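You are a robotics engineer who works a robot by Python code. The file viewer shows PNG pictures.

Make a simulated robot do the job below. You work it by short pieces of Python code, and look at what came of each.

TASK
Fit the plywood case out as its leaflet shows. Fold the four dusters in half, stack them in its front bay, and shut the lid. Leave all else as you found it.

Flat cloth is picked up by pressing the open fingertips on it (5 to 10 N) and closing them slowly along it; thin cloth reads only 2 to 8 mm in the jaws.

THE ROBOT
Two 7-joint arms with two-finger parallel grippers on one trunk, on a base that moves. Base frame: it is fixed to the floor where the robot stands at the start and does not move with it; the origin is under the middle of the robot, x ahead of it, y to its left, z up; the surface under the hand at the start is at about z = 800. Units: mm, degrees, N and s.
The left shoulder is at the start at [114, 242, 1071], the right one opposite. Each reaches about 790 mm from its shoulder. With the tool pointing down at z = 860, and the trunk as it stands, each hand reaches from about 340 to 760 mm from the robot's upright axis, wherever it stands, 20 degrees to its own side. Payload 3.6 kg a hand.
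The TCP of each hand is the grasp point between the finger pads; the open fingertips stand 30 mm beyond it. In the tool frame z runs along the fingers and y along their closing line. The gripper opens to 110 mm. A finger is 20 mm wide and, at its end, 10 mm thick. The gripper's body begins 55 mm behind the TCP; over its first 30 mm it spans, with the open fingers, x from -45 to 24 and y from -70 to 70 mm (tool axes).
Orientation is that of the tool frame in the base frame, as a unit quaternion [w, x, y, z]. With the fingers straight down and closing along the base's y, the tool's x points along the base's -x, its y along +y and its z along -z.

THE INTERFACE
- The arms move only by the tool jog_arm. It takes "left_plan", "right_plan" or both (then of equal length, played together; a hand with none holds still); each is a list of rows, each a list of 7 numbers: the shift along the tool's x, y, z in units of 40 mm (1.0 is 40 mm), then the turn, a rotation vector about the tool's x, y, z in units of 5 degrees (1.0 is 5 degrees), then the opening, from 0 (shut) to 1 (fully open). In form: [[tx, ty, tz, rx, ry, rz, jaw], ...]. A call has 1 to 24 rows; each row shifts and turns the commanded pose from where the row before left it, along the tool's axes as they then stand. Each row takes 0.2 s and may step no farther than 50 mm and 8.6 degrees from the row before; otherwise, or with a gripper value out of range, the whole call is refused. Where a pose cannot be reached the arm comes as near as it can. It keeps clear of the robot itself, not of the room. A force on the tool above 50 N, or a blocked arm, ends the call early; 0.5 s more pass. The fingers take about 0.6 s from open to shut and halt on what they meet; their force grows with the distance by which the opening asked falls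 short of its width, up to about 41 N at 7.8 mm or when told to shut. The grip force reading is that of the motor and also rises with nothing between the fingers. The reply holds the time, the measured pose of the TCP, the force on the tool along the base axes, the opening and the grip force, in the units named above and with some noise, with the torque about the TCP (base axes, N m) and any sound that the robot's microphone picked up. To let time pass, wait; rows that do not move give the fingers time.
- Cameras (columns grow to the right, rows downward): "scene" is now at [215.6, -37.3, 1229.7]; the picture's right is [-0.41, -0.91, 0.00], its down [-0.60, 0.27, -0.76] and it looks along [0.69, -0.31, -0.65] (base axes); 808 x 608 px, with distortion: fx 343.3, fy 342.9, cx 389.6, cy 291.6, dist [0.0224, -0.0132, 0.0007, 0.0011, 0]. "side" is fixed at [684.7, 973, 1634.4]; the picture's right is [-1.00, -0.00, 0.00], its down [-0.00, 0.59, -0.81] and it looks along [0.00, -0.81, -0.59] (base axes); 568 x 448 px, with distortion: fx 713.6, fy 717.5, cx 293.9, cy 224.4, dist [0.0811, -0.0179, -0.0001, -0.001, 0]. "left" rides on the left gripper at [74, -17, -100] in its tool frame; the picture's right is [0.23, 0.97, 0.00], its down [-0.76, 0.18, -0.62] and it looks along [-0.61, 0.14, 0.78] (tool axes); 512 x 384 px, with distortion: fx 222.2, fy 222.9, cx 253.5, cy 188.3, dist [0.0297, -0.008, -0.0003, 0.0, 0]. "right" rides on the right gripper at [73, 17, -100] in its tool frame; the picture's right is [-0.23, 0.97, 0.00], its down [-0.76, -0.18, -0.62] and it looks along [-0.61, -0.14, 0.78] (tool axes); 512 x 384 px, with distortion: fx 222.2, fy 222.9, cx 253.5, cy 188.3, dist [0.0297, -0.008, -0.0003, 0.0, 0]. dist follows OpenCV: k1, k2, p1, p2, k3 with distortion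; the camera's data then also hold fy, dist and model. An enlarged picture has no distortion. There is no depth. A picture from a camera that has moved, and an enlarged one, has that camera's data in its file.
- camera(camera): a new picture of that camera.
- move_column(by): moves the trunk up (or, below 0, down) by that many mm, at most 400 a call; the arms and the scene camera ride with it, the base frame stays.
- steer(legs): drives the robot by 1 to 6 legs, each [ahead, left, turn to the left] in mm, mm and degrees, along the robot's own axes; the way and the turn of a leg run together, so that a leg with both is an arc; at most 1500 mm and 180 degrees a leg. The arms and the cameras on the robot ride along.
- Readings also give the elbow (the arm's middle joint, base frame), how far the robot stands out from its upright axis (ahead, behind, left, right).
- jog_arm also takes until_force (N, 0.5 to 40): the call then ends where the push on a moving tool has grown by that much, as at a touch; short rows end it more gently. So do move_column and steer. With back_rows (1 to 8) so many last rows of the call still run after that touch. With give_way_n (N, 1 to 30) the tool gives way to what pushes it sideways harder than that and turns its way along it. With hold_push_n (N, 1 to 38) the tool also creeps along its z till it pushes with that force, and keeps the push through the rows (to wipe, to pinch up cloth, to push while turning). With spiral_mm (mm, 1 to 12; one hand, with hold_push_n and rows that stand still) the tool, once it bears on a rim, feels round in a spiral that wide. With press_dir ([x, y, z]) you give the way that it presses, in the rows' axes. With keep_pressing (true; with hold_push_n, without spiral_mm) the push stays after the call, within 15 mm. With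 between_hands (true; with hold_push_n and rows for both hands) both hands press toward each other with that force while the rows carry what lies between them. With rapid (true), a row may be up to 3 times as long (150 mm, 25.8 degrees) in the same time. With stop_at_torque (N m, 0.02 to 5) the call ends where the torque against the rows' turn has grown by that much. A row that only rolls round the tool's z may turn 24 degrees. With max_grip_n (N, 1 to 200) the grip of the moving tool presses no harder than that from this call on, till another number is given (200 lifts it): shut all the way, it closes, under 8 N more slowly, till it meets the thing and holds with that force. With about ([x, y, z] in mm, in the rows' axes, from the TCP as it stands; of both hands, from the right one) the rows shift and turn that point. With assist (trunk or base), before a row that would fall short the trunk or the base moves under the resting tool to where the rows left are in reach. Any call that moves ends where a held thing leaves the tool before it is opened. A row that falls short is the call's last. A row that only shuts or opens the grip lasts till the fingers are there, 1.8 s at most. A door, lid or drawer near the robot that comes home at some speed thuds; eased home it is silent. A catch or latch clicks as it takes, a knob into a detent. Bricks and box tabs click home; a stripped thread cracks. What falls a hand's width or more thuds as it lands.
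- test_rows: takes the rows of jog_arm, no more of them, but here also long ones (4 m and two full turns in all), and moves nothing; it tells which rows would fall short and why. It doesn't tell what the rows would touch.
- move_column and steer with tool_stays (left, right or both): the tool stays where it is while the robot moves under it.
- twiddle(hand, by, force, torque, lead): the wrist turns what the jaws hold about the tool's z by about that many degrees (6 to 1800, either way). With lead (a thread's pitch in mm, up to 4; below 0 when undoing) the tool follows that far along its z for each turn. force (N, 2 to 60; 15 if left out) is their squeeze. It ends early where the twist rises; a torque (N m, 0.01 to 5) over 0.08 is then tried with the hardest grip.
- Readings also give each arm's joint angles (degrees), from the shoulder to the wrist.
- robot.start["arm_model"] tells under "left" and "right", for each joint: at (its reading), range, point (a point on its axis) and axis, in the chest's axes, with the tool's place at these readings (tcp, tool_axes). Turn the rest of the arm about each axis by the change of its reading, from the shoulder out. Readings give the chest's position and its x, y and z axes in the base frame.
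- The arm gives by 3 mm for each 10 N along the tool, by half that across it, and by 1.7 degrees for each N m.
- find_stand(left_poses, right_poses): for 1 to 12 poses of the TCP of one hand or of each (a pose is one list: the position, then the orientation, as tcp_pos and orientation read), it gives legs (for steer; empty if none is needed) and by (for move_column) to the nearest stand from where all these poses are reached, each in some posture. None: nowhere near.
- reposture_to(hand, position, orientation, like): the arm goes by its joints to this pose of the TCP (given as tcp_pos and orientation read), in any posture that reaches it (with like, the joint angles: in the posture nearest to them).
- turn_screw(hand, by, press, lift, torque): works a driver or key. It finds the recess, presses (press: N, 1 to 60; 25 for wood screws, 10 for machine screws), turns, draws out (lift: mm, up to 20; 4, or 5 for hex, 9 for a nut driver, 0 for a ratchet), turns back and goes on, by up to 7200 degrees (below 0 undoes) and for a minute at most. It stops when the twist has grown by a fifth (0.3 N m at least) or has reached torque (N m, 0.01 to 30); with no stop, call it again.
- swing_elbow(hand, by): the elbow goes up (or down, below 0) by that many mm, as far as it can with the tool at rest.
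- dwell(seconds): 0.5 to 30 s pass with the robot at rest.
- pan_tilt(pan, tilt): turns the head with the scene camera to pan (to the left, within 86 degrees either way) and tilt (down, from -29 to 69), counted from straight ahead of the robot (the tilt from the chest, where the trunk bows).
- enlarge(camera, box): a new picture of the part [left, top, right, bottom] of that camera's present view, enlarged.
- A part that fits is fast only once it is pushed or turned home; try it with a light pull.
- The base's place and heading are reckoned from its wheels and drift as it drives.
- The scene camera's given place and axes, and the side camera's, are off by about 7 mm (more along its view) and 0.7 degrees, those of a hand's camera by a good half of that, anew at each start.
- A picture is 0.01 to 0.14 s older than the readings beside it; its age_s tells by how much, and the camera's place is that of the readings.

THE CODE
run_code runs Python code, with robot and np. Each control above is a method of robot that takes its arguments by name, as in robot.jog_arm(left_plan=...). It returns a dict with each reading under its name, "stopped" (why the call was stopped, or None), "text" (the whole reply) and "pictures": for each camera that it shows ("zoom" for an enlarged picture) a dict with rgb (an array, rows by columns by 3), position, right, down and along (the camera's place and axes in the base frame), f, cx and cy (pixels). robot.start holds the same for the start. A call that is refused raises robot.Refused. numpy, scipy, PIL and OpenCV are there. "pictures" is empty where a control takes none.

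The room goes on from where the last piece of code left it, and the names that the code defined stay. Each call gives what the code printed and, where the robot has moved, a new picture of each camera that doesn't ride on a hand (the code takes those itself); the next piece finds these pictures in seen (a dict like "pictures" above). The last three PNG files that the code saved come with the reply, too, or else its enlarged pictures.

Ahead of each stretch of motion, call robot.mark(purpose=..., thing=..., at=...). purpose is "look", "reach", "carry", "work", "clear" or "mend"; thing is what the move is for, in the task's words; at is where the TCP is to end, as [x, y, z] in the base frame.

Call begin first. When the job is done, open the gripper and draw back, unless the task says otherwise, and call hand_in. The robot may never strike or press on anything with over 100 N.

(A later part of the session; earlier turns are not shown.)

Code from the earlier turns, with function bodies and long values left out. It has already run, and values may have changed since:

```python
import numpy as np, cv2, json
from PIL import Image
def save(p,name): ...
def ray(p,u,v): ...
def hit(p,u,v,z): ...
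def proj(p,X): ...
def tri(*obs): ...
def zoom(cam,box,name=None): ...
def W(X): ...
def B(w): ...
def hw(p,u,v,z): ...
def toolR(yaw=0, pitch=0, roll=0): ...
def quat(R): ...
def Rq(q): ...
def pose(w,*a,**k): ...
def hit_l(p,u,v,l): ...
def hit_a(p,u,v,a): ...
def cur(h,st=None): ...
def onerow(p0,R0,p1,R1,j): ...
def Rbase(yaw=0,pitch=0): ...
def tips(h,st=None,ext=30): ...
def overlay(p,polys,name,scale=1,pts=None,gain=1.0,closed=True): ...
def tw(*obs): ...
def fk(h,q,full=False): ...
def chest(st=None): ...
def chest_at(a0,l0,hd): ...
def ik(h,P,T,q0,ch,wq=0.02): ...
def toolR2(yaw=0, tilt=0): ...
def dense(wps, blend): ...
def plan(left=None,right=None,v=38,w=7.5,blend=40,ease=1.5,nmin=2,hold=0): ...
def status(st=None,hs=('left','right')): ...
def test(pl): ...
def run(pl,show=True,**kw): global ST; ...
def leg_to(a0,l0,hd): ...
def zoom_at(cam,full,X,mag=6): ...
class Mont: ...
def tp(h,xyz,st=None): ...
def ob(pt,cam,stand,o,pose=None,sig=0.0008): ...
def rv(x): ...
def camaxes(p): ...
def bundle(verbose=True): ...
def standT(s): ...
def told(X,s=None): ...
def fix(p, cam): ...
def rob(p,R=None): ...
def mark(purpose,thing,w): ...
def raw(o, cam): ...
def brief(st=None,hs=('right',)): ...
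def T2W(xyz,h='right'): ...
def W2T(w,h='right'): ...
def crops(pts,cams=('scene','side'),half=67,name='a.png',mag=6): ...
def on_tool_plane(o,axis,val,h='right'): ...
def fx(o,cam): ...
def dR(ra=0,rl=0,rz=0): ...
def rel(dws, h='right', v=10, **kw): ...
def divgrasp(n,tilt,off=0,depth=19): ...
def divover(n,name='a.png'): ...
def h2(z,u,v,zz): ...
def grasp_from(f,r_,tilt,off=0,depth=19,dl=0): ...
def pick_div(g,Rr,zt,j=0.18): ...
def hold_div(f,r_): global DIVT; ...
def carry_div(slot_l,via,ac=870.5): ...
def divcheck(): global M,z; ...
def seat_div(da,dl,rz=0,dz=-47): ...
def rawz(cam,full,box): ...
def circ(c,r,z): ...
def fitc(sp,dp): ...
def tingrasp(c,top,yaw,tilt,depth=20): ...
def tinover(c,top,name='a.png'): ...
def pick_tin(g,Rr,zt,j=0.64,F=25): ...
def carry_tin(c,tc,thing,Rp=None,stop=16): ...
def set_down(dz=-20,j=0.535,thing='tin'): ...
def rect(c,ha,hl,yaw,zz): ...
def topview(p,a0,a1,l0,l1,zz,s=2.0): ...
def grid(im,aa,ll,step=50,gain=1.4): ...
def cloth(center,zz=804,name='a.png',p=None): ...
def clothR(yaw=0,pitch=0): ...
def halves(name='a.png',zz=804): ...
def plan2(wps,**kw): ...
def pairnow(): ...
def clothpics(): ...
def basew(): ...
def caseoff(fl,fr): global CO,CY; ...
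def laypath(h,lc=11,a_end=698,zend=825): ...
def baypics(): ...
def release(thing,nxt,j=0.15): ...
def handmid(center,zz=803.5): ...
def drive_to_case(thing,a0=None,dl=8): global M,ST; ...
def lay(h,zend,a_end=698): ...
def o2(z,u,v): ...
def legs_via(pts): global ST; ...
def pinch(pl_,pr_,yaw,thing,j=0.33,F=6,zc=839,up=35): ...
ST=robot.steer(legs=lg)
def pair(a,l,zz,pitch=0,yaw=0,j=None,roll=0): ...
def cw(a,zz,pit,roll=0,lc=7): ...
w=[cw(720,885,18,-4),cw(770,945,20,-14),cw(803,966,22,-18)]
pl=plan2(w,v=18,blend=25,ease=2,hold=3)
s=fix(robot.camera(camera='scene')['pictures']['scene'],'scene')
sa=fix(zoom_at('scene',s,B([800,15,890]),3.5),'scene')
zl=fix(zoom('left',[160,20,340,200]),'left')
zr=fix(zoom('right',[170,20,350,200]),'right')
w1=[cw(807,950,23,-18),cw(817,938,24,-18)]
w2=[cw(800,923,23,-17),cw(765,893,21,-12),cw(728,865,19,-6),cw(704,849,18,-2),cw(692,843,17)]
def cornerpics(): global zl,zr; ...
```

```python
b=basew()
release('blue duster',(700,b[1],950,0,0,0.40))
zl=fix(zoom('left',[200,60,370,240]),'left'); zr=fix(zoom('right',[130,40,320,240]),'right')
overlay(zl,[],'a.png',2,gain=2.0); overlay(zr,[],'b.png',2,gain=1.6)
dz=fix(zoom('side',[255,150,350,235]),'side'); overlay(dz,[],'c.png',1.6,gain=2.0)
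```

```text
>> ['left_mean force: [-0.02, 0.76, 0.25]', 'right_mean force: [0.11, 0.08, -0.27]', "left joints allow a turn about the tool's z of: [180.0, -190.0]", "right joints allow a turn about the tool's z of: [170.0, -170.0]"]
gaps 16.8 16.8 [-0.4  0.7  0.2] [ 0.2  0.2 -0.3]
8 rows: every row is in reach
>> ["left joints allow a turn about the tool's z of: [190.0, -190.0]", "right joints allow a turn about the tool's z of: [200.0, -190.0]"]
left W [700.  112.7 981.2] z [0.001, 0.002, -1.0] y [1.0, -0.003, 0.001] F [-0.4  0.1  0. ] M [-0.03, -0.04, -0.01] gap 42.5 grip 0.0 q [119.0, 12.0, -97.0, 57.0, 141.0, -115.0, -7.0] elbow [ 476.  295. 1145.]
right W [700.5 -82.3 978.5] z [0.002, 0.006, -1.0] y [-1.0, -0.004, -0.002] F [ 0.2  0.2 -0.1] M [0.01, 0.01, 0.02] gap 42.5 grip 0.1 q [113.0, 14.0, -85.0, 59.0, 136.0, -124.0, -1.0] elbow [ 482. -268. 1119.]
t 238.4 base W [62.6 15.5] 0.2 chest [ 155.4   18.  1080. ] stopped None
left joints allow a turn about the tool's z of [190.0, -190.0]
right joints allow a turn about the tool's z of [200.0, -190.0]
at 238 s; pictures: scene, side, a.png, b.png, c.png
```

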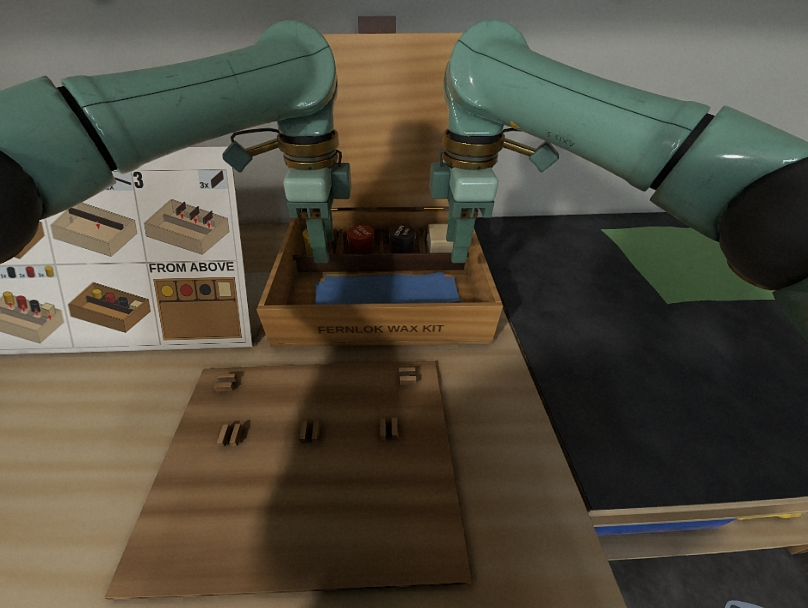

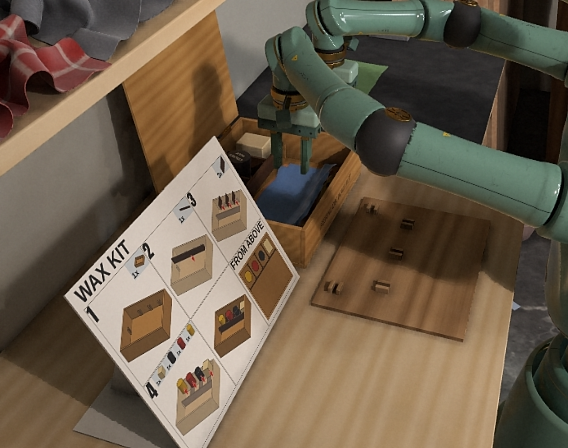

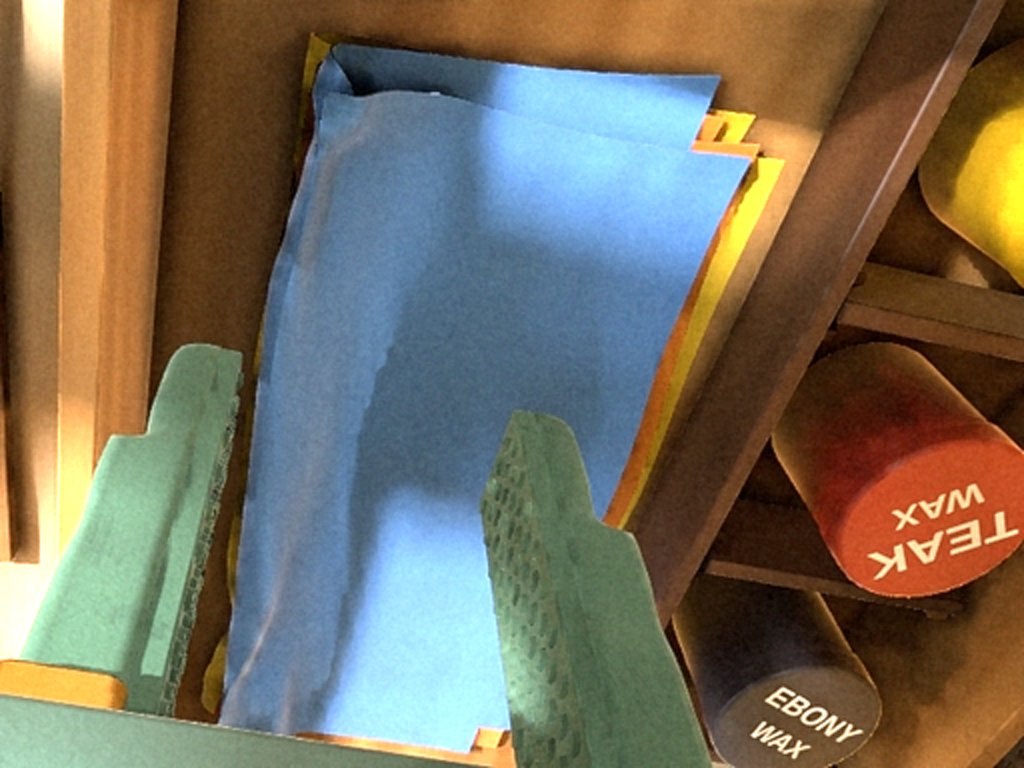

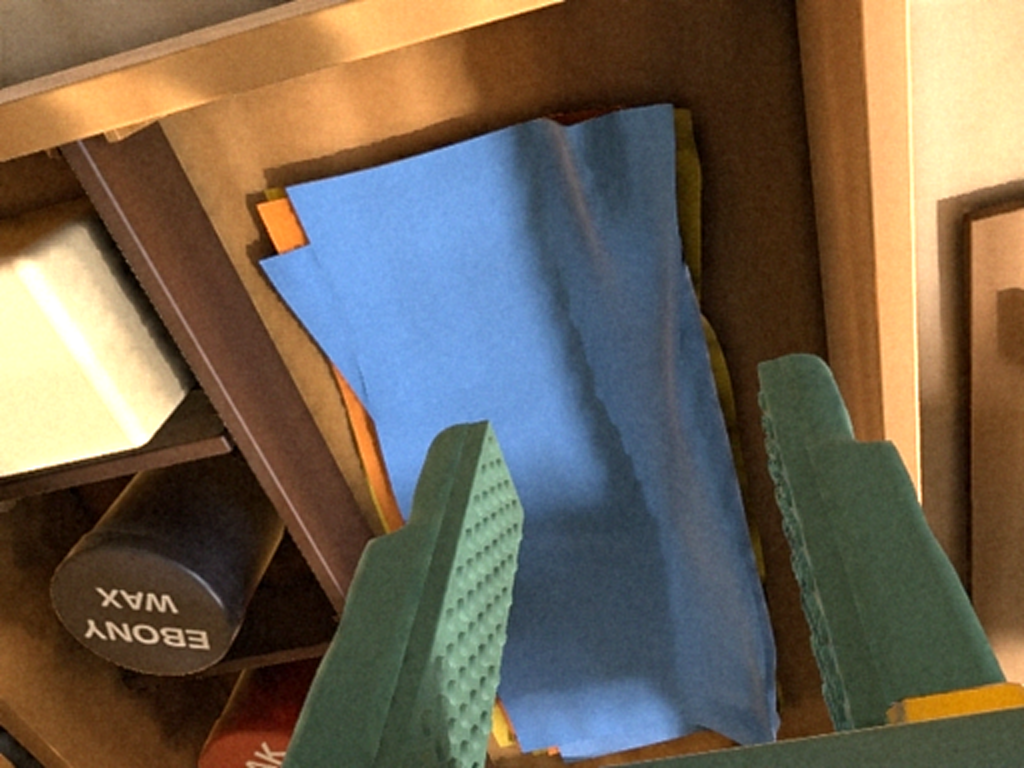

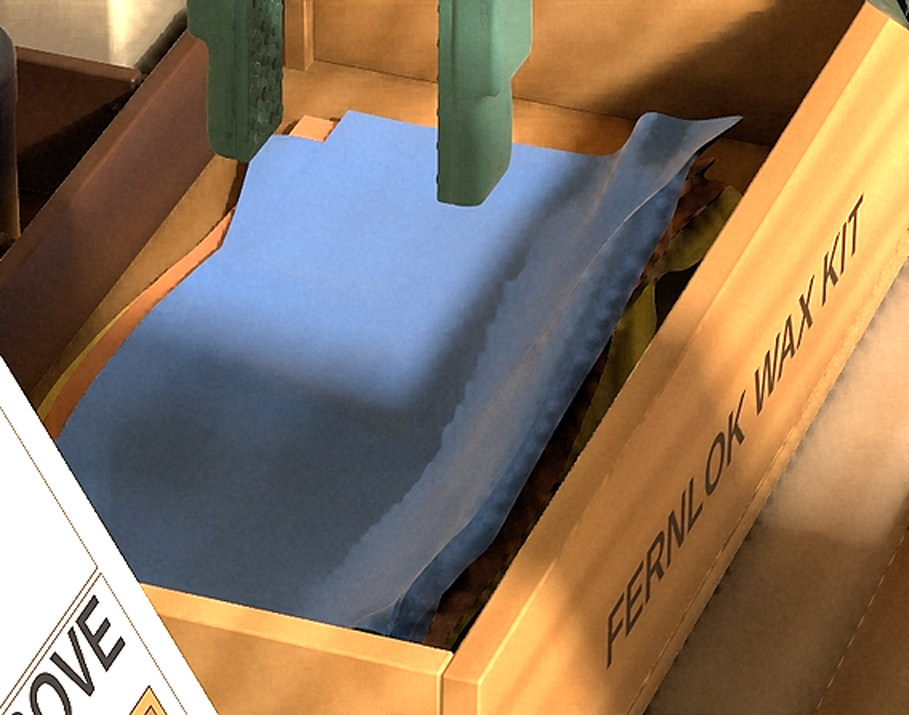

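```python
lg=legs_via([(63,-320,0),(192,-520,-8.5)]); print(lg)
mark('reach','green duster',[865,-712,835])
ST=robot.steer(legs=lg); status()
cs=cloth((862,-612),803,'a.png')
cc=np.mean(list(cs.values()),0)
o=handmid((cc[0],cc[1]),803)
```

```text
[[-0.15727870752953102, -335.5448439721839, -0.1999999999999971], [143.59861926967554, -190.06428761272213, -8.5]]
left W [ 830.  -514.6  981.4] z [0.004, 0.002, -1.0] y [0.988, -0.156, 0.004] F [-0.3  0.6  0. ] M [-0.09, -0.05, -0.01] gap 42.5 grip 0.1 q [119.0, 12.0, -97.0, 57.0, 141.0, -115.0, -7.0] elbow [ 637. -300. 1145.]
right W [ 800.7 -707.5  978.4] z [0.004, 0.005, -1.0] y [-0.989, 0.149, -0.003] F [ 0.2  0.2 -0.4] M [-0.02, 0.02, 0.02] gap 42.5 grip 0.0 q [113.0, 14.0, -85.0, 59.0, 136.0, -123.0, -1.0] elbow [ 555. -857. 1119.]
t 243.5 base W [ 182.4 -511.6] -8.7 chest [ 277.3 -524.4 1079.7] stopped None
{'nl': [731.0, -481.0], 'nr': [741.5, -728.5], 'fl': [983.0, -478.0], 'fr': [994.5, -719.0]} centroid [ 865.1 -604.1]
95 near 735.5 far 984.5 mid 860.0
50 near 741.0 far 988.0 mid 864.5
0 near 741.0 far 996.0 mid 868.5
-50 near 743.5 far 993.0 mid 868.25
-95 near 740.0 far 992.5 mid 866.25
left -479.5 right -732.0
left near,far [[733.0, 984.5], [730.5, 984.5], [728.5, 983.5]] mid [858.8 857.5 856. ] edge -481.125
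right near,far [[742.0, 991.5], [740.5, 992.0], [739.0, 992.5]] mid [866.8 866.2 865.8] edge -734.625
at 244 s; pictures: scene, side, a.png, c.png
```

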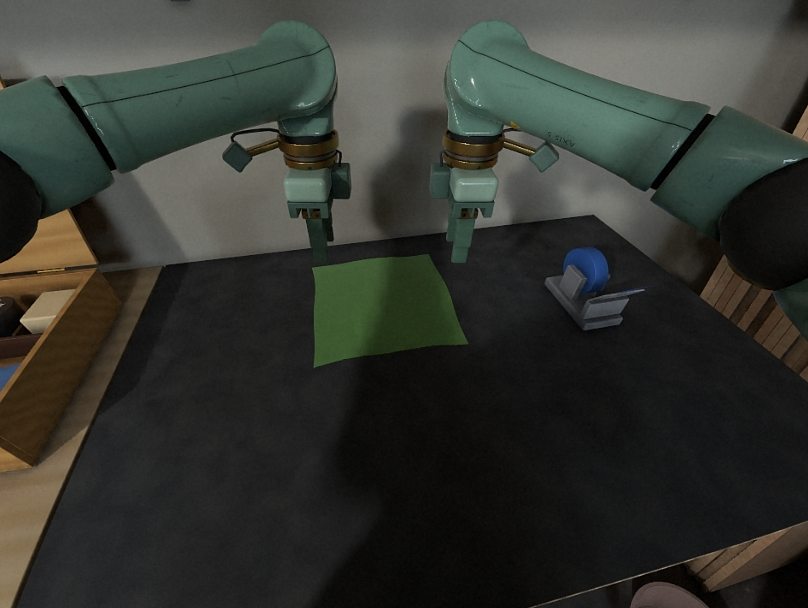

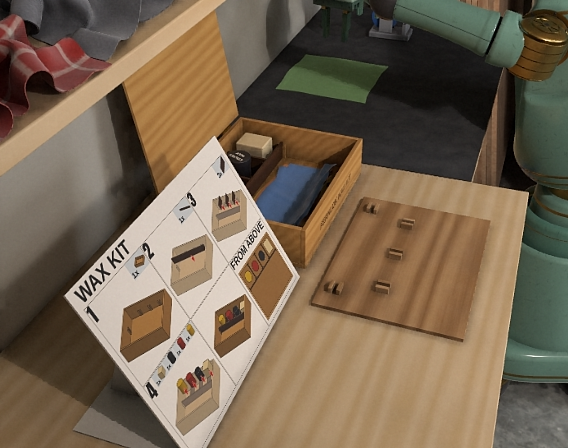

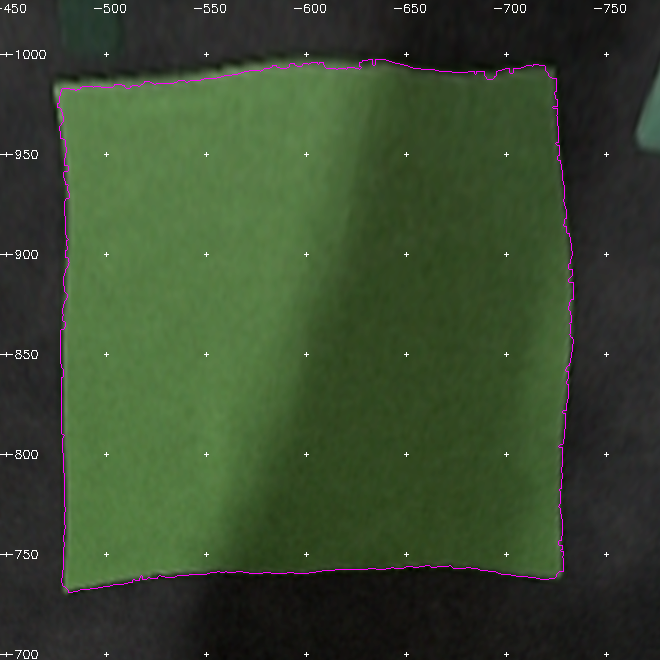

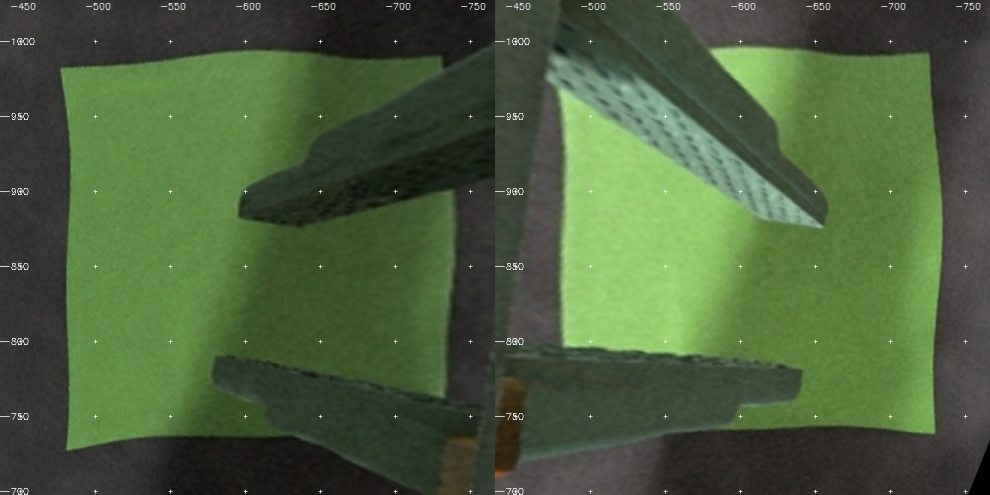

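```python
lg=leg_to(193,-511,-4); print(lg)
ST=robot.steer(legs=[lg]); status()
cs=cloth((862,-604),803,'a.png')
cc=np.mean(list(cs.values()),0)
o=handmid((cc[0],cc[1]),803)
c_,C_=chest()
for h,w,s in(('left',[o['left'][0],o['left'][1]-28,1026],1),('right',[o['right'][0],o['right'][1]+29,1024],-1)): print(h,w,np.linalg.norm(B(w)-c_-C_@np.array([19.3,s*241.7,0.2])))
```

```text
[10.467865805197546, 1.7582753958330872, 4.700000000000006]
left W [ 839.1 -460.   981. ] z [0.001, 0.002, -1.0] y [0.997, -0.073, 0.001] F [-0.6  0.3 -0.1] M [-0.03, -0.08, 0.0] gap 42.5 grip 0.0 q [119.0, 12.0, -97.0, 57.0, 141.0, -115.0, -7.0] elbow [ 629. -262. 1145.]
right W [ 825.9 -655.2  978. ] z [0.004, 0.005, -1.0] y [-0.998, 0.067, -0.003] F [ 0.3  0.3 -0.2] M [-0.02, 0.03, 0.01] gap 42.5 grip 0.0 q [113.0, 14.0, -85.0, 59.0, 136.0, -123.0, -1.0] elbow [ 594. -824. 1119.]
t 244.7 base W [ 196.3 -509.3] -3.9 chest [ 288.9 -515.9 1079.6] stopped None
{'nl': [730.5, -481.0], 'nr': [741.0, -726.5], 'fl': [982.5, -478.5], 'fr': [977.0, -722.5]} centroid [ 864.  -602.8]
95 near 736.0 far 983.0 mid 859.5
50 near 741.0 far 987.5 mid 864.25
0 near 740.5 far 993.5 mid 867.0
-50 near 743.0 far 989.5 mid 866.25
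-95 near 741.0 far 982.5 mid 861.75
left -479.0 right -731.5
left near,far [[731.75, 984.75], [729.75, 983.75], [727.25, 983.25]] mid [858.2 856.8 855.2] edge -480.625
right near,far [[741.25, 990.25], [739.75, 990.25], [742.25, 991.75]] mid [865.8 865.  867. ] edge -733.625
left [856.75, -508.625, 1026] 583.4062494421432
right [865.75, -704.625, 1024] 579.2744311213205
at 245 s; pictures: scene, side, a.png, c.png
```

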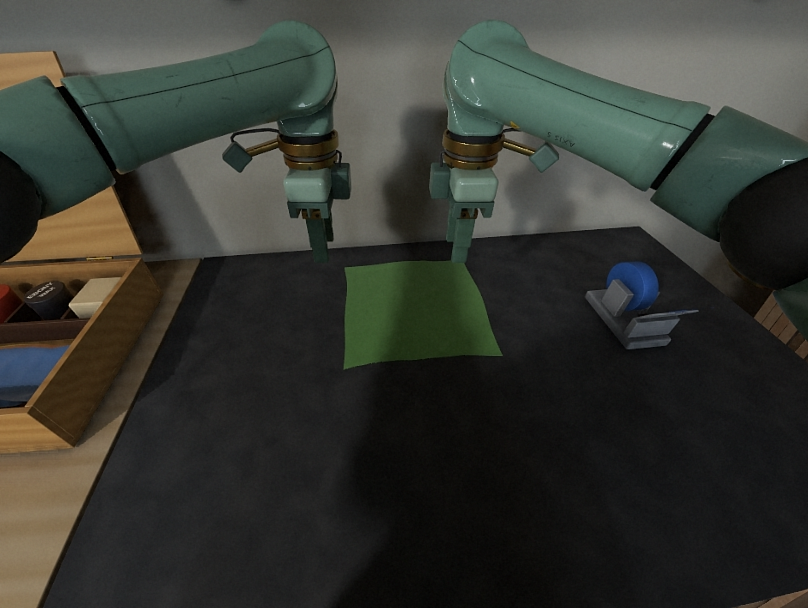

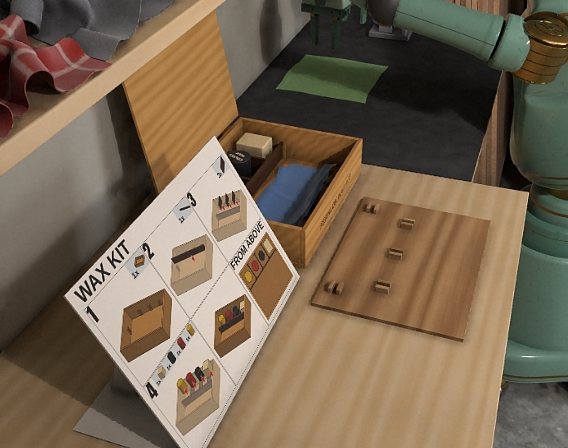

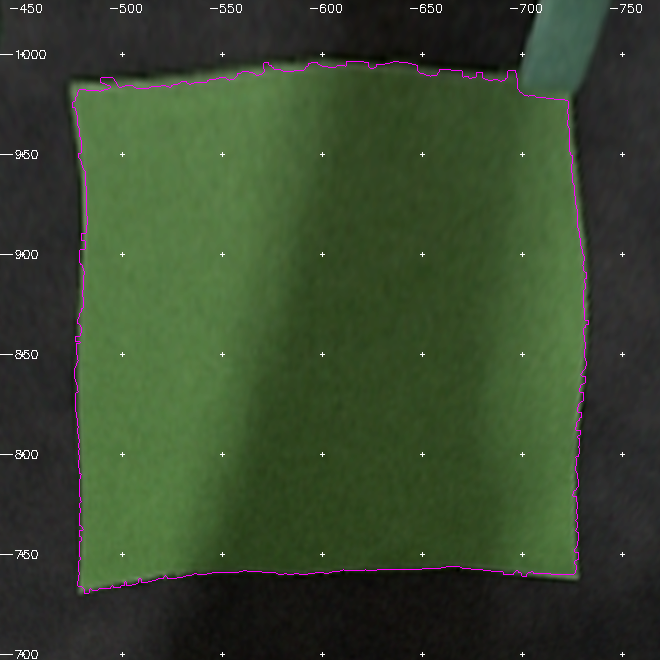

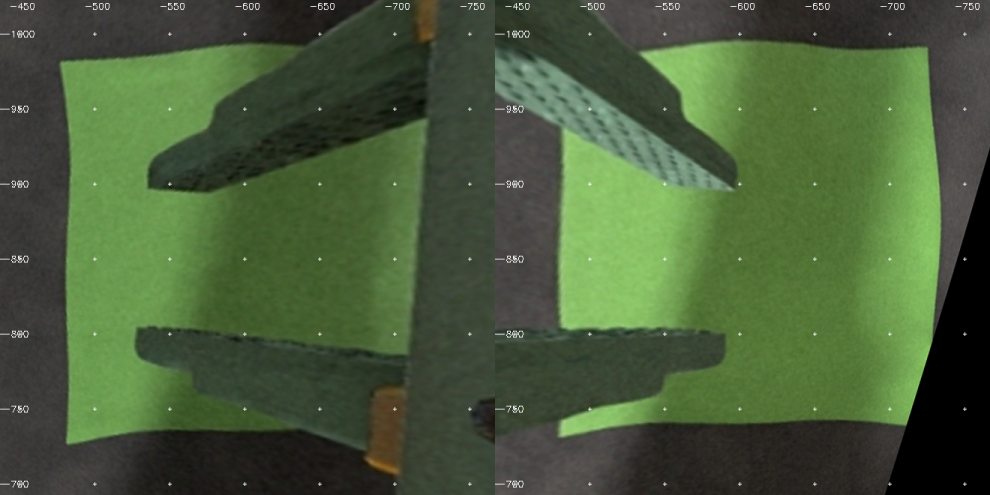

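```python
j=0.385; yaw=1.7; pl_,pr_=(857,-508.5),(865.3,-705)
RLc,RRc=clothR(yaw,0.3)
mark('reach','green duster',[*pr_,834])
pl=plan(left=[(B([*pl_,875]),RLc,j),(B([*pl_,841]),RLc,j)],right=[(B([*pr_,875]),RRc,j),(B([*pr_,839.5]),RRc,j)],v=30,blend=20,ease=2,hold=1)
if test(pl):
    run(pl); ST_free=ST
    mark('work','green duster',[*pr_,834])
    rows=[[0,0,0,0,0,0,j]]*5
    run({'left_plan':rows,'right_plan':rows},hold_push_n=8)
    for h in('left','right'):
        F=W(ST[h+'_contact_force'])-W(ST_free[h+'_contact_force']); Mm=W(ST[h+'_moment'])-W(ST_free[h+'_moment'])
        print(h,F,Mm.round(2).tolist(),'centre of pressure along a (mm)',1000*(-Mm[1]-0.03*F[0])/max(F[2],0.5))
```

```text
9 rows: every row is in reach
>> ["left joints allow a turn about the tool's z of: [160.0, -200.0]", "right joints allow a turn about the tool's z of: [210.0, -140.0]"]
left W [ 856.6 -508.8  841.6] z [0.006, -0.002, -1.0] y [1.0, 0.028, 0.006] F [-0.4  0.4  0.3] M [-0.05, -0.05, 0.0] gap 42.5 grip 0.0 q [103.0, 0.0, -97.0, 42.0, 125.0, -100.0, -12.0] elbow [ 632. -325. 1061.]
right W [ 865.  -705.3  839. ] z [0.005, -0.003, -1.0] y [-1.0, -0.031, -0.005] F [0.2 0.2 0. ] M [0.0, 0.04, 0.02] gap 42.5 grip 0.1 q [97.0, 12.0, -81.0, 45.0, 114.0, -109.0, -28.0] elbow [ 596. -816. 1036.]
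t 246.8 base W [ 196.3 -509.3] -3.9 chest [ 288.6 -516.2 1079.7] stopped None
left joints allow a turn about the tool's z of [160.0, -200.0]
right joints allow a turn about the tool's z of [210.0, -140.0]
>> ['left_mean force: [0.36, 0.31, 4.09]', 'right_mean force: [1.33, -1.09, 4.18]', "left joints allow a turn about the tool's z of: [160.0, -200.0]", "right joints allow a turn about the tool's z of: [210.0, -140.0]"]
left W [ 856.5 -508.8  836.4] z [0.005, -0.003, -1.0] y [1.0, 0.028, 0.005] F [0.8 0.3 8.2] M [-0.07, 0.1, 0.0] gap 42.5 grip 0.0 q [102.0, -0.0, -97.0, 41.0, 124.0, -100.0, -13.0] elbow [ 632. -327. 1057.]
right W [ 865.2 -705.2  834.3] z [0.007, -0.004, -1.0] y [-0.999, -0.034, -0.007] F [ 3.1 -0.9  9.2] M [-0.02, 0.14, 0.03] gap 42.5 grip 0.0 q [96.0, 12.0, -80.0, 44.0, 113.0, -108.0, -29.0] elbow [ 597. -814. 1034.]
t 247.9 base W [ 196.3 -509.3] -3.9 chest [ 287.5 -516.3 1080.2] stopped None
left_mean force [0.36, 0.31, 4.09]
right_mean force [1.33, -1.09, 4.18]
left joints allow a turn about the tool's z of [160.0, -200.0]
right joints allow a turn about the tool's z of [210.0, -140.0]
left [ 1.2 -0.1  7.9] [-0.02, 0.15, 0.0] centre of pressure along a (mm) -24.124051742193387
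right [ 2.9 -1.1  9.2] [-0.03, 0.1, 0.01] centre of pressure along a (mm) -19.991568490281157
at 248 s; pictures: scene, side
```

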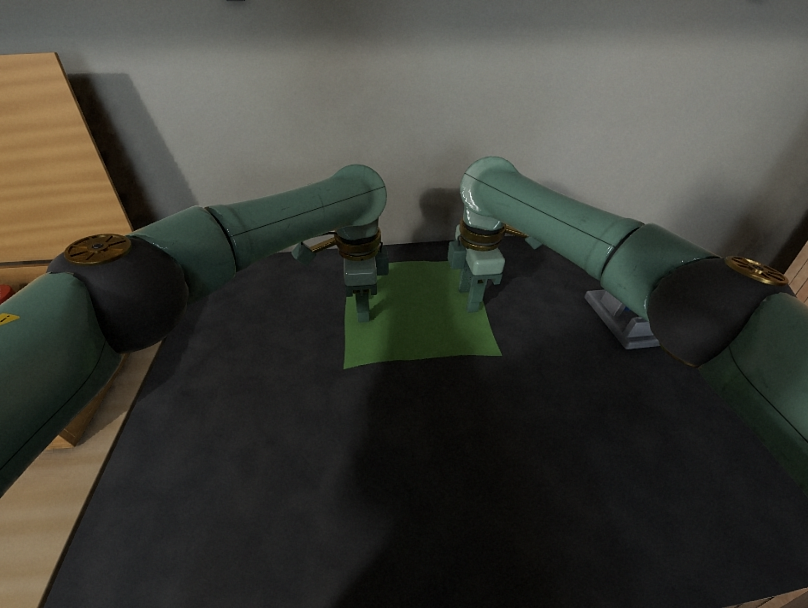

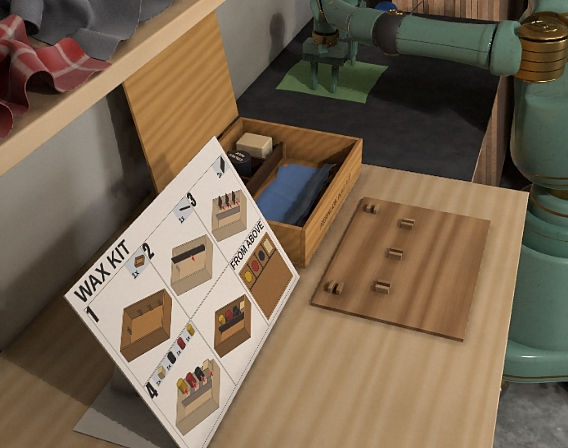

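```python
def cop():
    out={}
    for h in('left','right'):
        F=W(ST[h+'_contact_force'])-W(ST_free[h+'_contact_force']); Mm=W(ST[h+'_moment'])-W(ST_free[h+'_moment'])
        out[h]=1000*(-Mm[1]-0.03*F[0])/max(F[2],0.5); print(h,F,Mm.round(2).tolist(),'centre of pressure along a (mm)',round(out[h],1))
    return out
run({'left_plan':[[0,0.007,0,0.10,0,0,j]]+[[0,0,0,0,0,0,j]]*2,'right_plan':[[0,-0.007,0,-0.09,0,0,j]]+[[0,0,0,0,0,0,j]]*2},hold_push_n=8)
cop()
```

```text
>> ['left_mean force: [-0.89, 1.4, 7.77]', 'right_mean force: [1.84, -2.02, 6.74]', "left joints allow a turn about the tool's z of: [160.0, -200.0]", "right joints allow a turn about the tool's z of: [210.0, -140.0]"]
left W [ 856.7 -509.   836.3] z [-0.002, -0.003, -1.0] y [1.0, 0.028, -0.002] F [-1.5  1.2  7. ] M [-0.06, -0.11, 0.02] gap 42.5 grip 0.1 q [102.0, -1.0, -97.0, 40.0, 125.0, -101.0, -13.0] elbow [ 631. -330. 1057.]
right W [ 865.2 -705.2  834.3] z [0.004, -0.005, -1.0] y [-0.999, -0.034, -0.004] F [ 1.9 -1.1  8.5] M [-0.01, -0.07, 0.0] gap 42.5 grip 0.1 q [96.0, 11.0, -80.0, 43.0, 113.0, -108.0, -30.0] elbow [ 597. -812. 1034.]
t 248.9 base W [ 196.2 -509.2] -3.9 chest [ 287.3 -516.3 1080.1] stopped None
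left_mean force [-0.89, 1.4, 7.77]
right_mean force [1.84, -2.02, 6.74]
left joints allow a turn about the tool's z of [160.0, -200.0]
right joints allow a turn about the tool's z of [210.0, -140.0]
left [-1.2  0.8  6.7] [-0.01, -0.06, 0.02] centre of pressure along a (mm) 13.8
right [ 1.7 -1.3  8.5] [-0.01, -0.11, -0.02] centre of pressure along a (mm) 7.2
at 249 s; pictures: scene, side
```

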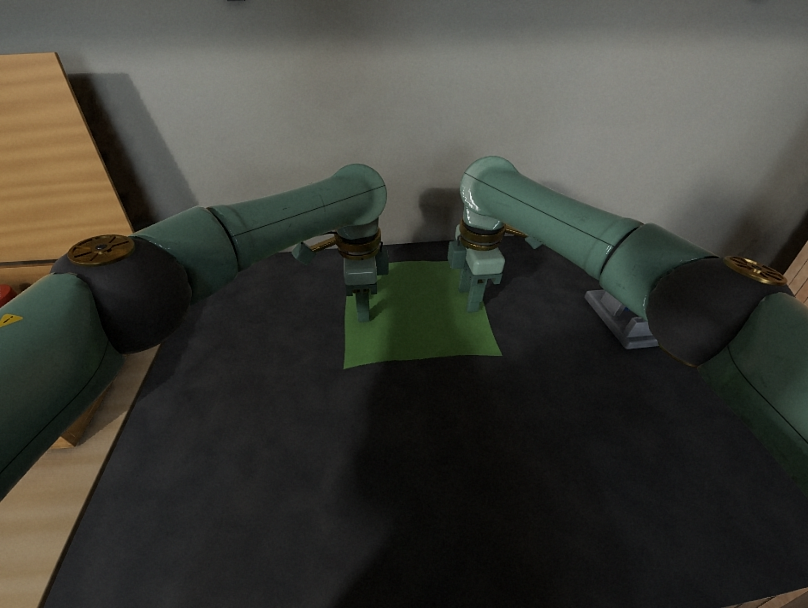

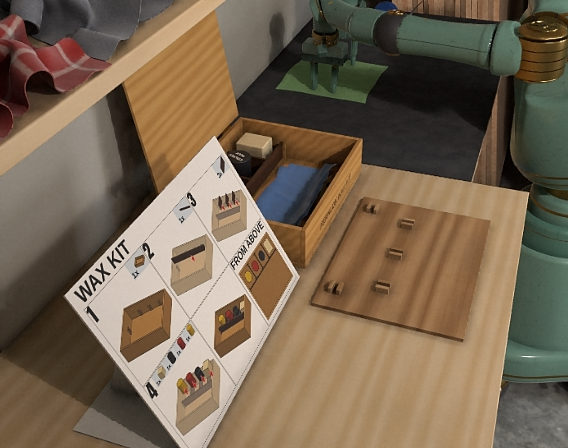

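```python
cl=[[0,0,0,0,0,0,x] for x in (0.335,0.285,0.235,0.185,0.135,0.0,0.0)]
lrows=[list(r_) for r_ in cl]; rrows=[list(r_) for r_ in cl]
lrows[0][3]=-0.025; rrows[0][3]=0.012
run({'left_plan':lrows,'right_plan':rrows},hold_push_n=7)
halves()
Image.fromarray(np.hstack([zoom(c,[190,90,320,230])['rgb'] for c in('left','right')])).save('b.png')
```

```text
>> ['left_mean force: [-0.58, 0.69, 6.94]', 'right_mean force: [-1.08, 0.07, 6.97]', "left joints allow a turn about the tool's z of: [160.0, -200.0]", "right joints allow a turn about the tool's z of: [210.0, -140.0]"]
left W [ 855.7 -509.1  836.6] z [0.004, 0.002, -1.0] y [1.0, 0.027, 0.004] F [-0.4  0.7  6.8] M [-0.05, -0.05, 0.02] gap 5.9 grip 7.1 q [102.0, -0.0, -97.0, 40.0, 124.0, -101.0, -13.0] elbow [ 632. -329. 1057.]
right W [ 865.3 -704.6  834.3] z [0.001, -0.003, -1.0] y [-1.0, -0.031, -0.0] F [-1.3 -0.7  8.1] M [-0.02, 0.07, 0.0] gap 7.0 grip 10.7 q [96.0, 11.0, -80.0, 43.0, 113.0, -109.0, -30.0] elbow [ 597. -810. 1033.]
t 256.1 base W [ 196.3 -509.3] -3.9 chest [ 287.2 -516.2 1080.1] stopped None
left_mean force [-0.58, 0.69, 6.94]
right_mean force [-1.08, 0.07, 6.97]
left joints allow a turn about the tool's z of [160.0, -200.0]
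right joints allow a turn about the tool's z of [210.0, -140.0]
at 256 s; pictures: scene, side, a.png, b.png
```

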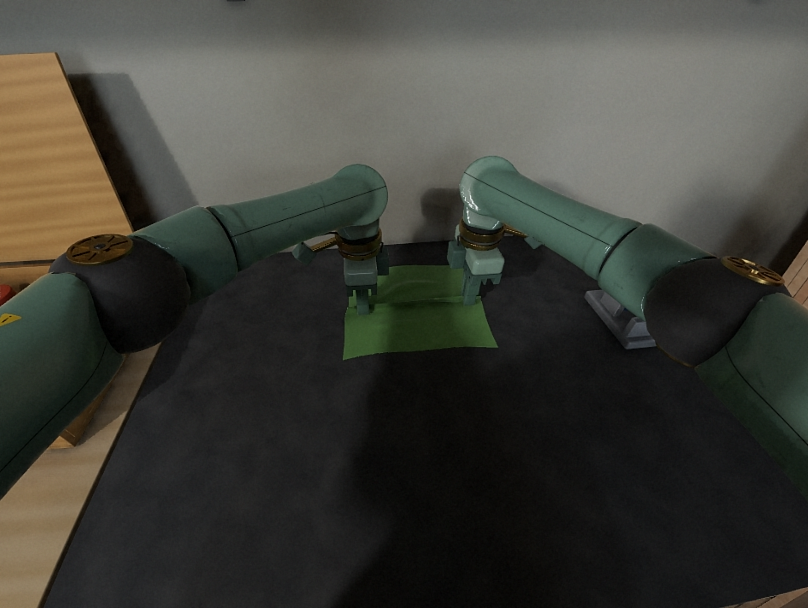

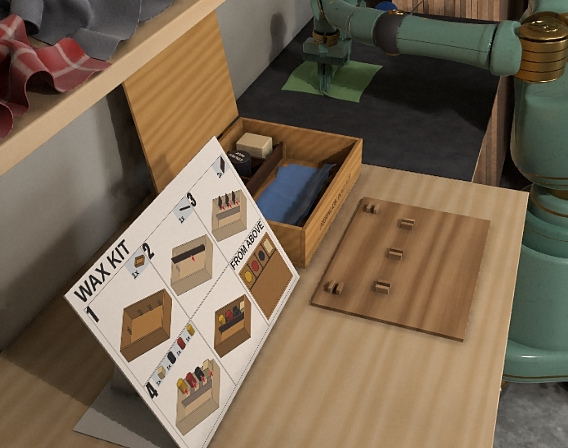

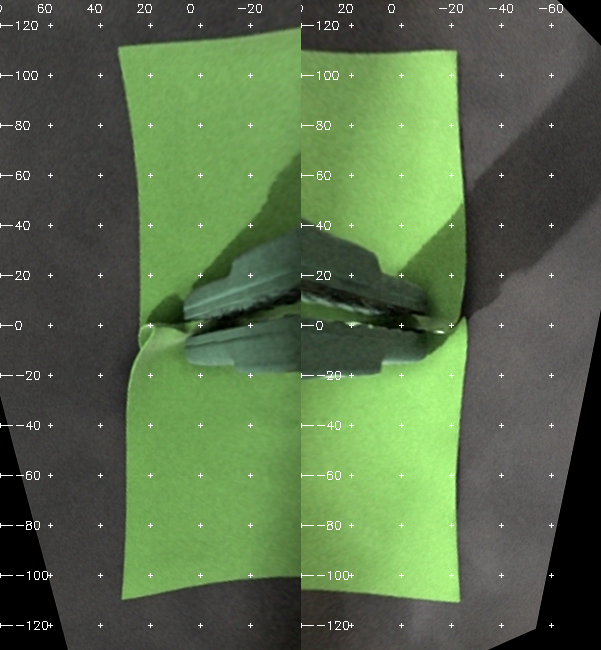

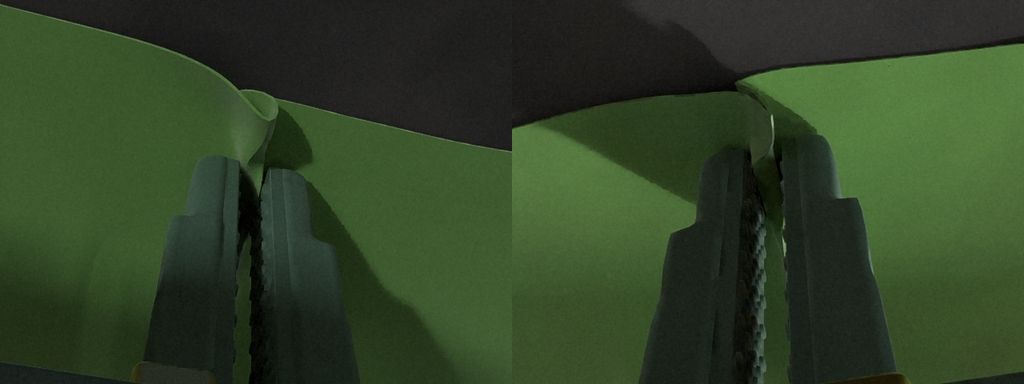

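```python
c,SP,yw,DZ=pairnow(); print(c,SP,yw,DZ); SP-=0.5; DZ=2.2
rows=[[0,0,-0.04,0,0,0,0.0],[0,0,-0.05,0,0,0,0.0],[0,0,-0.08,0,0,0,0.0],[0,0,-0.15,0,0,0,0.0]]
run({'left_plan':rows,'right_plan':rows})
if ST['left_finger_gap']<4.5 and ST['right_finger_gap']<4.5 and not ST['stopped']:
    b=basew(); hd=np.radians(b[2]); e=np.array([b[0]+619*np.cos(hd)+8*np.sin(hd),b[1]+619*np.sin(hd)-8*np.cos(hd)])
    mark('work','green duster',[e[0],e[1]-98,1048])
    pl=plan2([(c[0]-2,c[1],c[2]+135,4,yw),(e[0],e[1],1022,10,b[2])],v=22,blend=40,ease=2.5,hold=1)
    if test(pl): run(pl)
clothpics()
```

```text
[ 860.6 -606.9  805.5] 195.829561063195 2.767039624343594 2.3001800916938464
>> ["left joints allow a turn about the tool's z of: [160.0, -200.0]", "right joints allow a turn about the tool's z of: [210.0, -140.0]"]
left W [ 857.  -509.2  846. ] z [0.001, 0.004, -1.0] y [1.0, 0.024, 0.001] F [-0.7  0.1  0. ] M [-0.07, -0.1, 0.0] gap 2.0 grip 40.6 q [103.0, -0.0, -96.0, 41.0, 125.0, -102.0, -12.0] elbow [ 633. -328. 1062.]
right W [ 865.8 -704.8  843.5] z [-0.003, -0.001, -1.0] y [-1.0, -0.031, 0.003] F [ 0.1  0.3 -0.5] M [0.04, 0.01, 0.01] gap 6.6 grip 9.1 q [97.0, 11.0, -80.0, 44.0, 114.0, -110.0, -28.0] elbow [ 598. -813. 1038.]
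t 257.5 base W [ 196.3 -509.3] -3.9 chest [ 288.6 -516.1 1079.8] stopped None
left joints allow a turn about the tool's z of [160.0, -200.0]
right joints allow a turn about the tool's z of [210.0, -140.0]
at 258 s; pictures: scene, side, b.png, a.png, c.png
```

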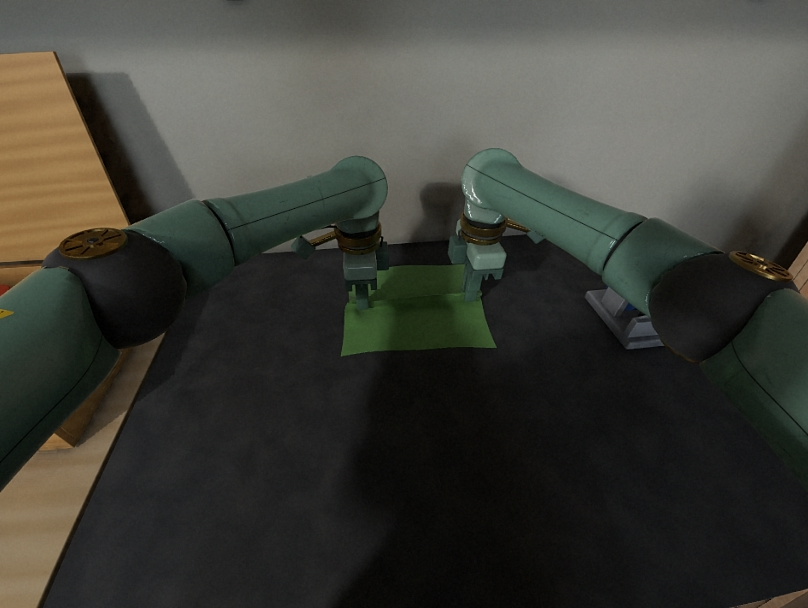

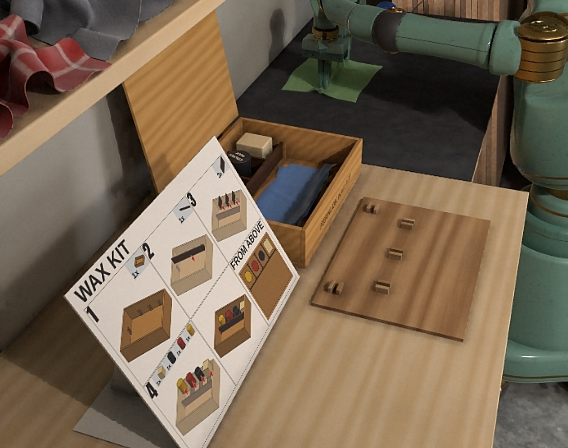

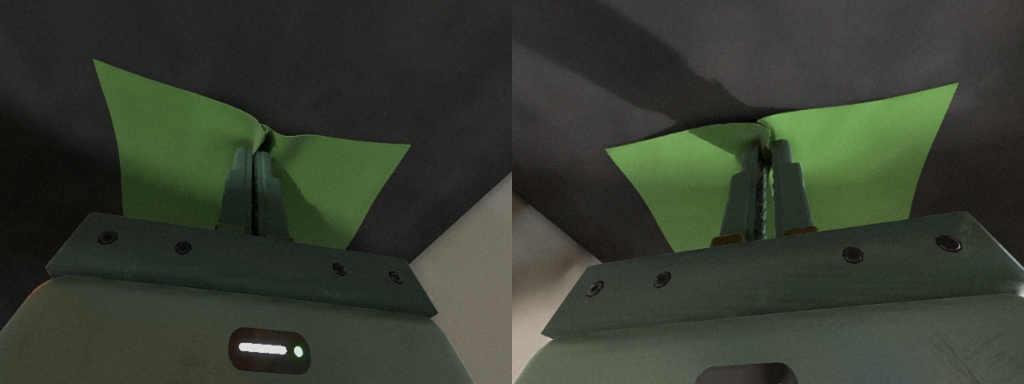

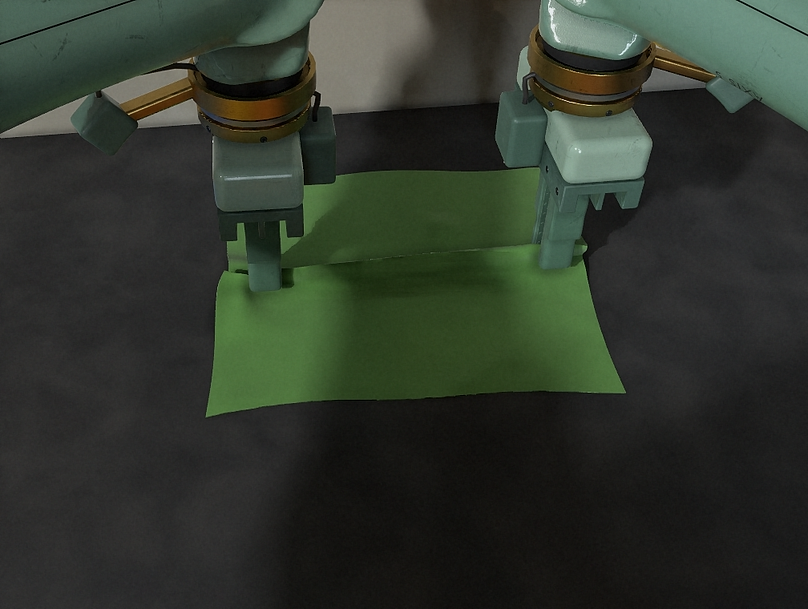

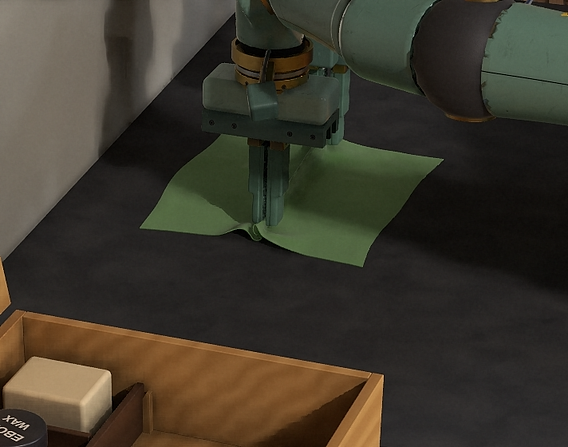

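```python
Image.fromarray(np.hstack([zoom(c_,[190,90,320,230])['rgb'] for c_ in('left','right')])).save('d.png')
b=basew(); hd=np.radians(b[2]); e=np.array([b[0]+619*np.cos(hd)+8*np.sin(hd),b[1]+619*np.sin(hd)-8*np.cos(hd)])
mark('work','green duster',[e[0],e[1]-98,1048])
pl=plan2([(c[0]-1,c[1],c[2]+50,1,yw)],v=12,ease=1.5)
run(pl)
Image.fromarray(np.hstack([zoom(c_,[170,60,340,230])['rgb'] for c_ in('left','right')])).save('b.png')
```

```text
>> ["left joints allow a turn about the tool's z of: [170.0, -190.0]", "right joints allow a turn about the tool's z of: [210.0, -150.0]"]
left W [ 854.2 -508.5  886.6] z [0.016, -0.005, -1.0] y [0.999, 0.051, 0.015] F [-0.4  0.1  0. ] M [-0.09, -0.05, -0.02] gap 2.0 grip 40.9 q [107.0, 2.0, -95.0, 46.0, 128.0, -106.0, -6.0] elbow [ 634. -315. 1085.]
right W [ 863.4 -704.7  884.6] z [0.022, 0.0, -1.0] y [-0.999, -0.048, -0.022] F [ 0.2  0.4 -0.3] M [0.04, 0.01, 0.02] gap 6.6 grip 8.9 q [101.0, 14.0, -79.0, 49.0, 117.0, -115.0, -24.0] elbow [ 597. -825. 1056.]
t 258.9 base W [ 196.3 -509.2] -3.9 chest [ 288.7 -516.2 1079.8] stopped None
left joints allow a turn about the tool's z of [170.0, -190.0]
right joints allow a turn about the tool's z of [210.0, -150.0]
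at 259 s; pictures: scene, side, d.png, b.png
```

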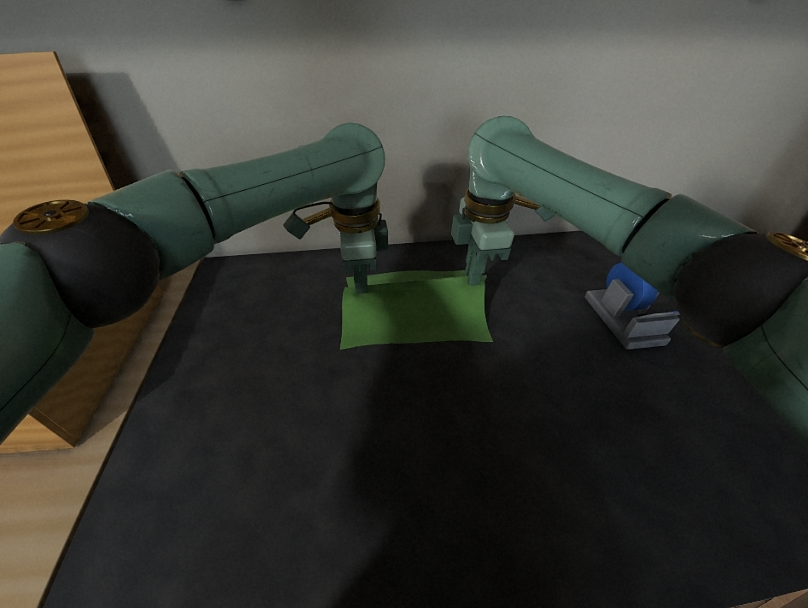

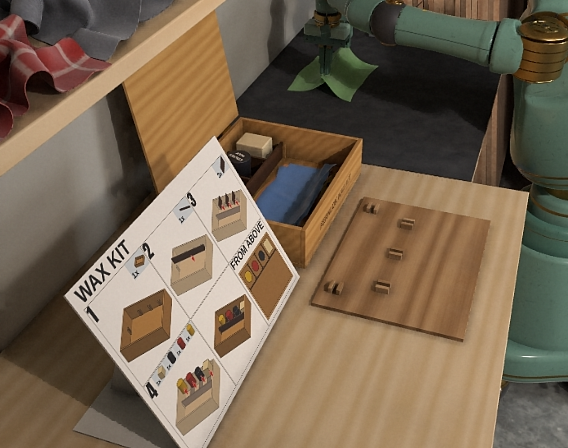

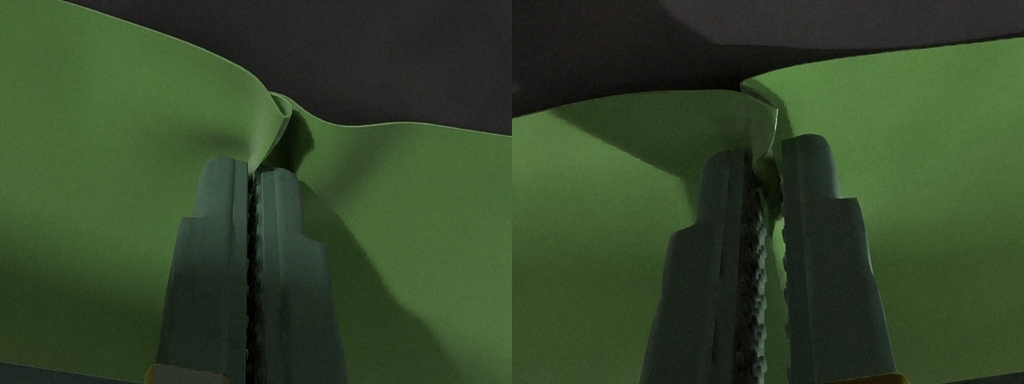

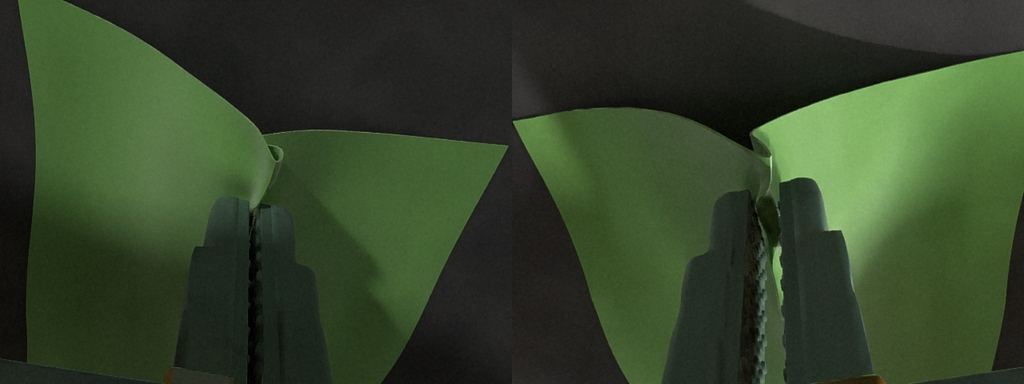

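```python
pl=plan2([(c[0]-2,c[1],c[2]+135,4,yw),(e[0],e[1],1022,10,b[2])],v=22,blend=40,ease=2.5,hold=1)
if test(pl): run(pl)
s=fix(robot.camera(camera='scene')['pictures']['scene'],'scene')
sa=fix(zoom_at('scene',s,B(pairnow()[0]-[0,0,40]),2.7),'scene'); overlay(sa,[],'a.png',gain=1.3)
zl=fix(zoom('left',[160,20,340,200]),'left'); zr=fix(zoom('right',[170,20,350,200]),'right')
overlay(zl,[],'b.png',2,gain=1.6); overlay(zr,[],'c.png',2,gain=1.6)
```

```text
13 rows: every row is in reach
>> ["left joints allow a turn about the tool's z of: [200.0, -190.0]", "right joints allow a turn about the tool's z of: [200.0, -200.0]"]
left W [ 814.4 -462.8 1052.1] z [0.175, 0.002, -0.985] y [0.982, -0.067, 0.174] F [-0.3  0.4  0.3] M [-0.1, -0.02, 0.0] gap 2.0 grip 41.0 q [126.0, 17.0, -93.0, 72.0, 138.0, -116.0, 4.0] elbow [ 615. -233. 1183.]
right W [ 802.5 -657.1 1050. ] z [0.171, -0.0, -0.985] y [-0.983, 0.067, -0.171] F [ 0.2  0.2 -0.1] M [0.04, 0.0, 0.01] gap 6.6 grip 9.2 q [119.0, 20.0, -82.0, 74.0, 135.0, -124.0, 8.0] elbow [ 578. -857. 1153.]
t 261.6 base W [ 196.3 -509.3] -3.9 chest [ 288.9 -516.3 1079.1] stopped None
left joints allow a turn about the tool's z of [200.0, -190.0]
right joints allow a turn about the tool's z of [200.0, -200.0]
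at 263 s; pictures: scene, side, a.png, b.png, c.png
```

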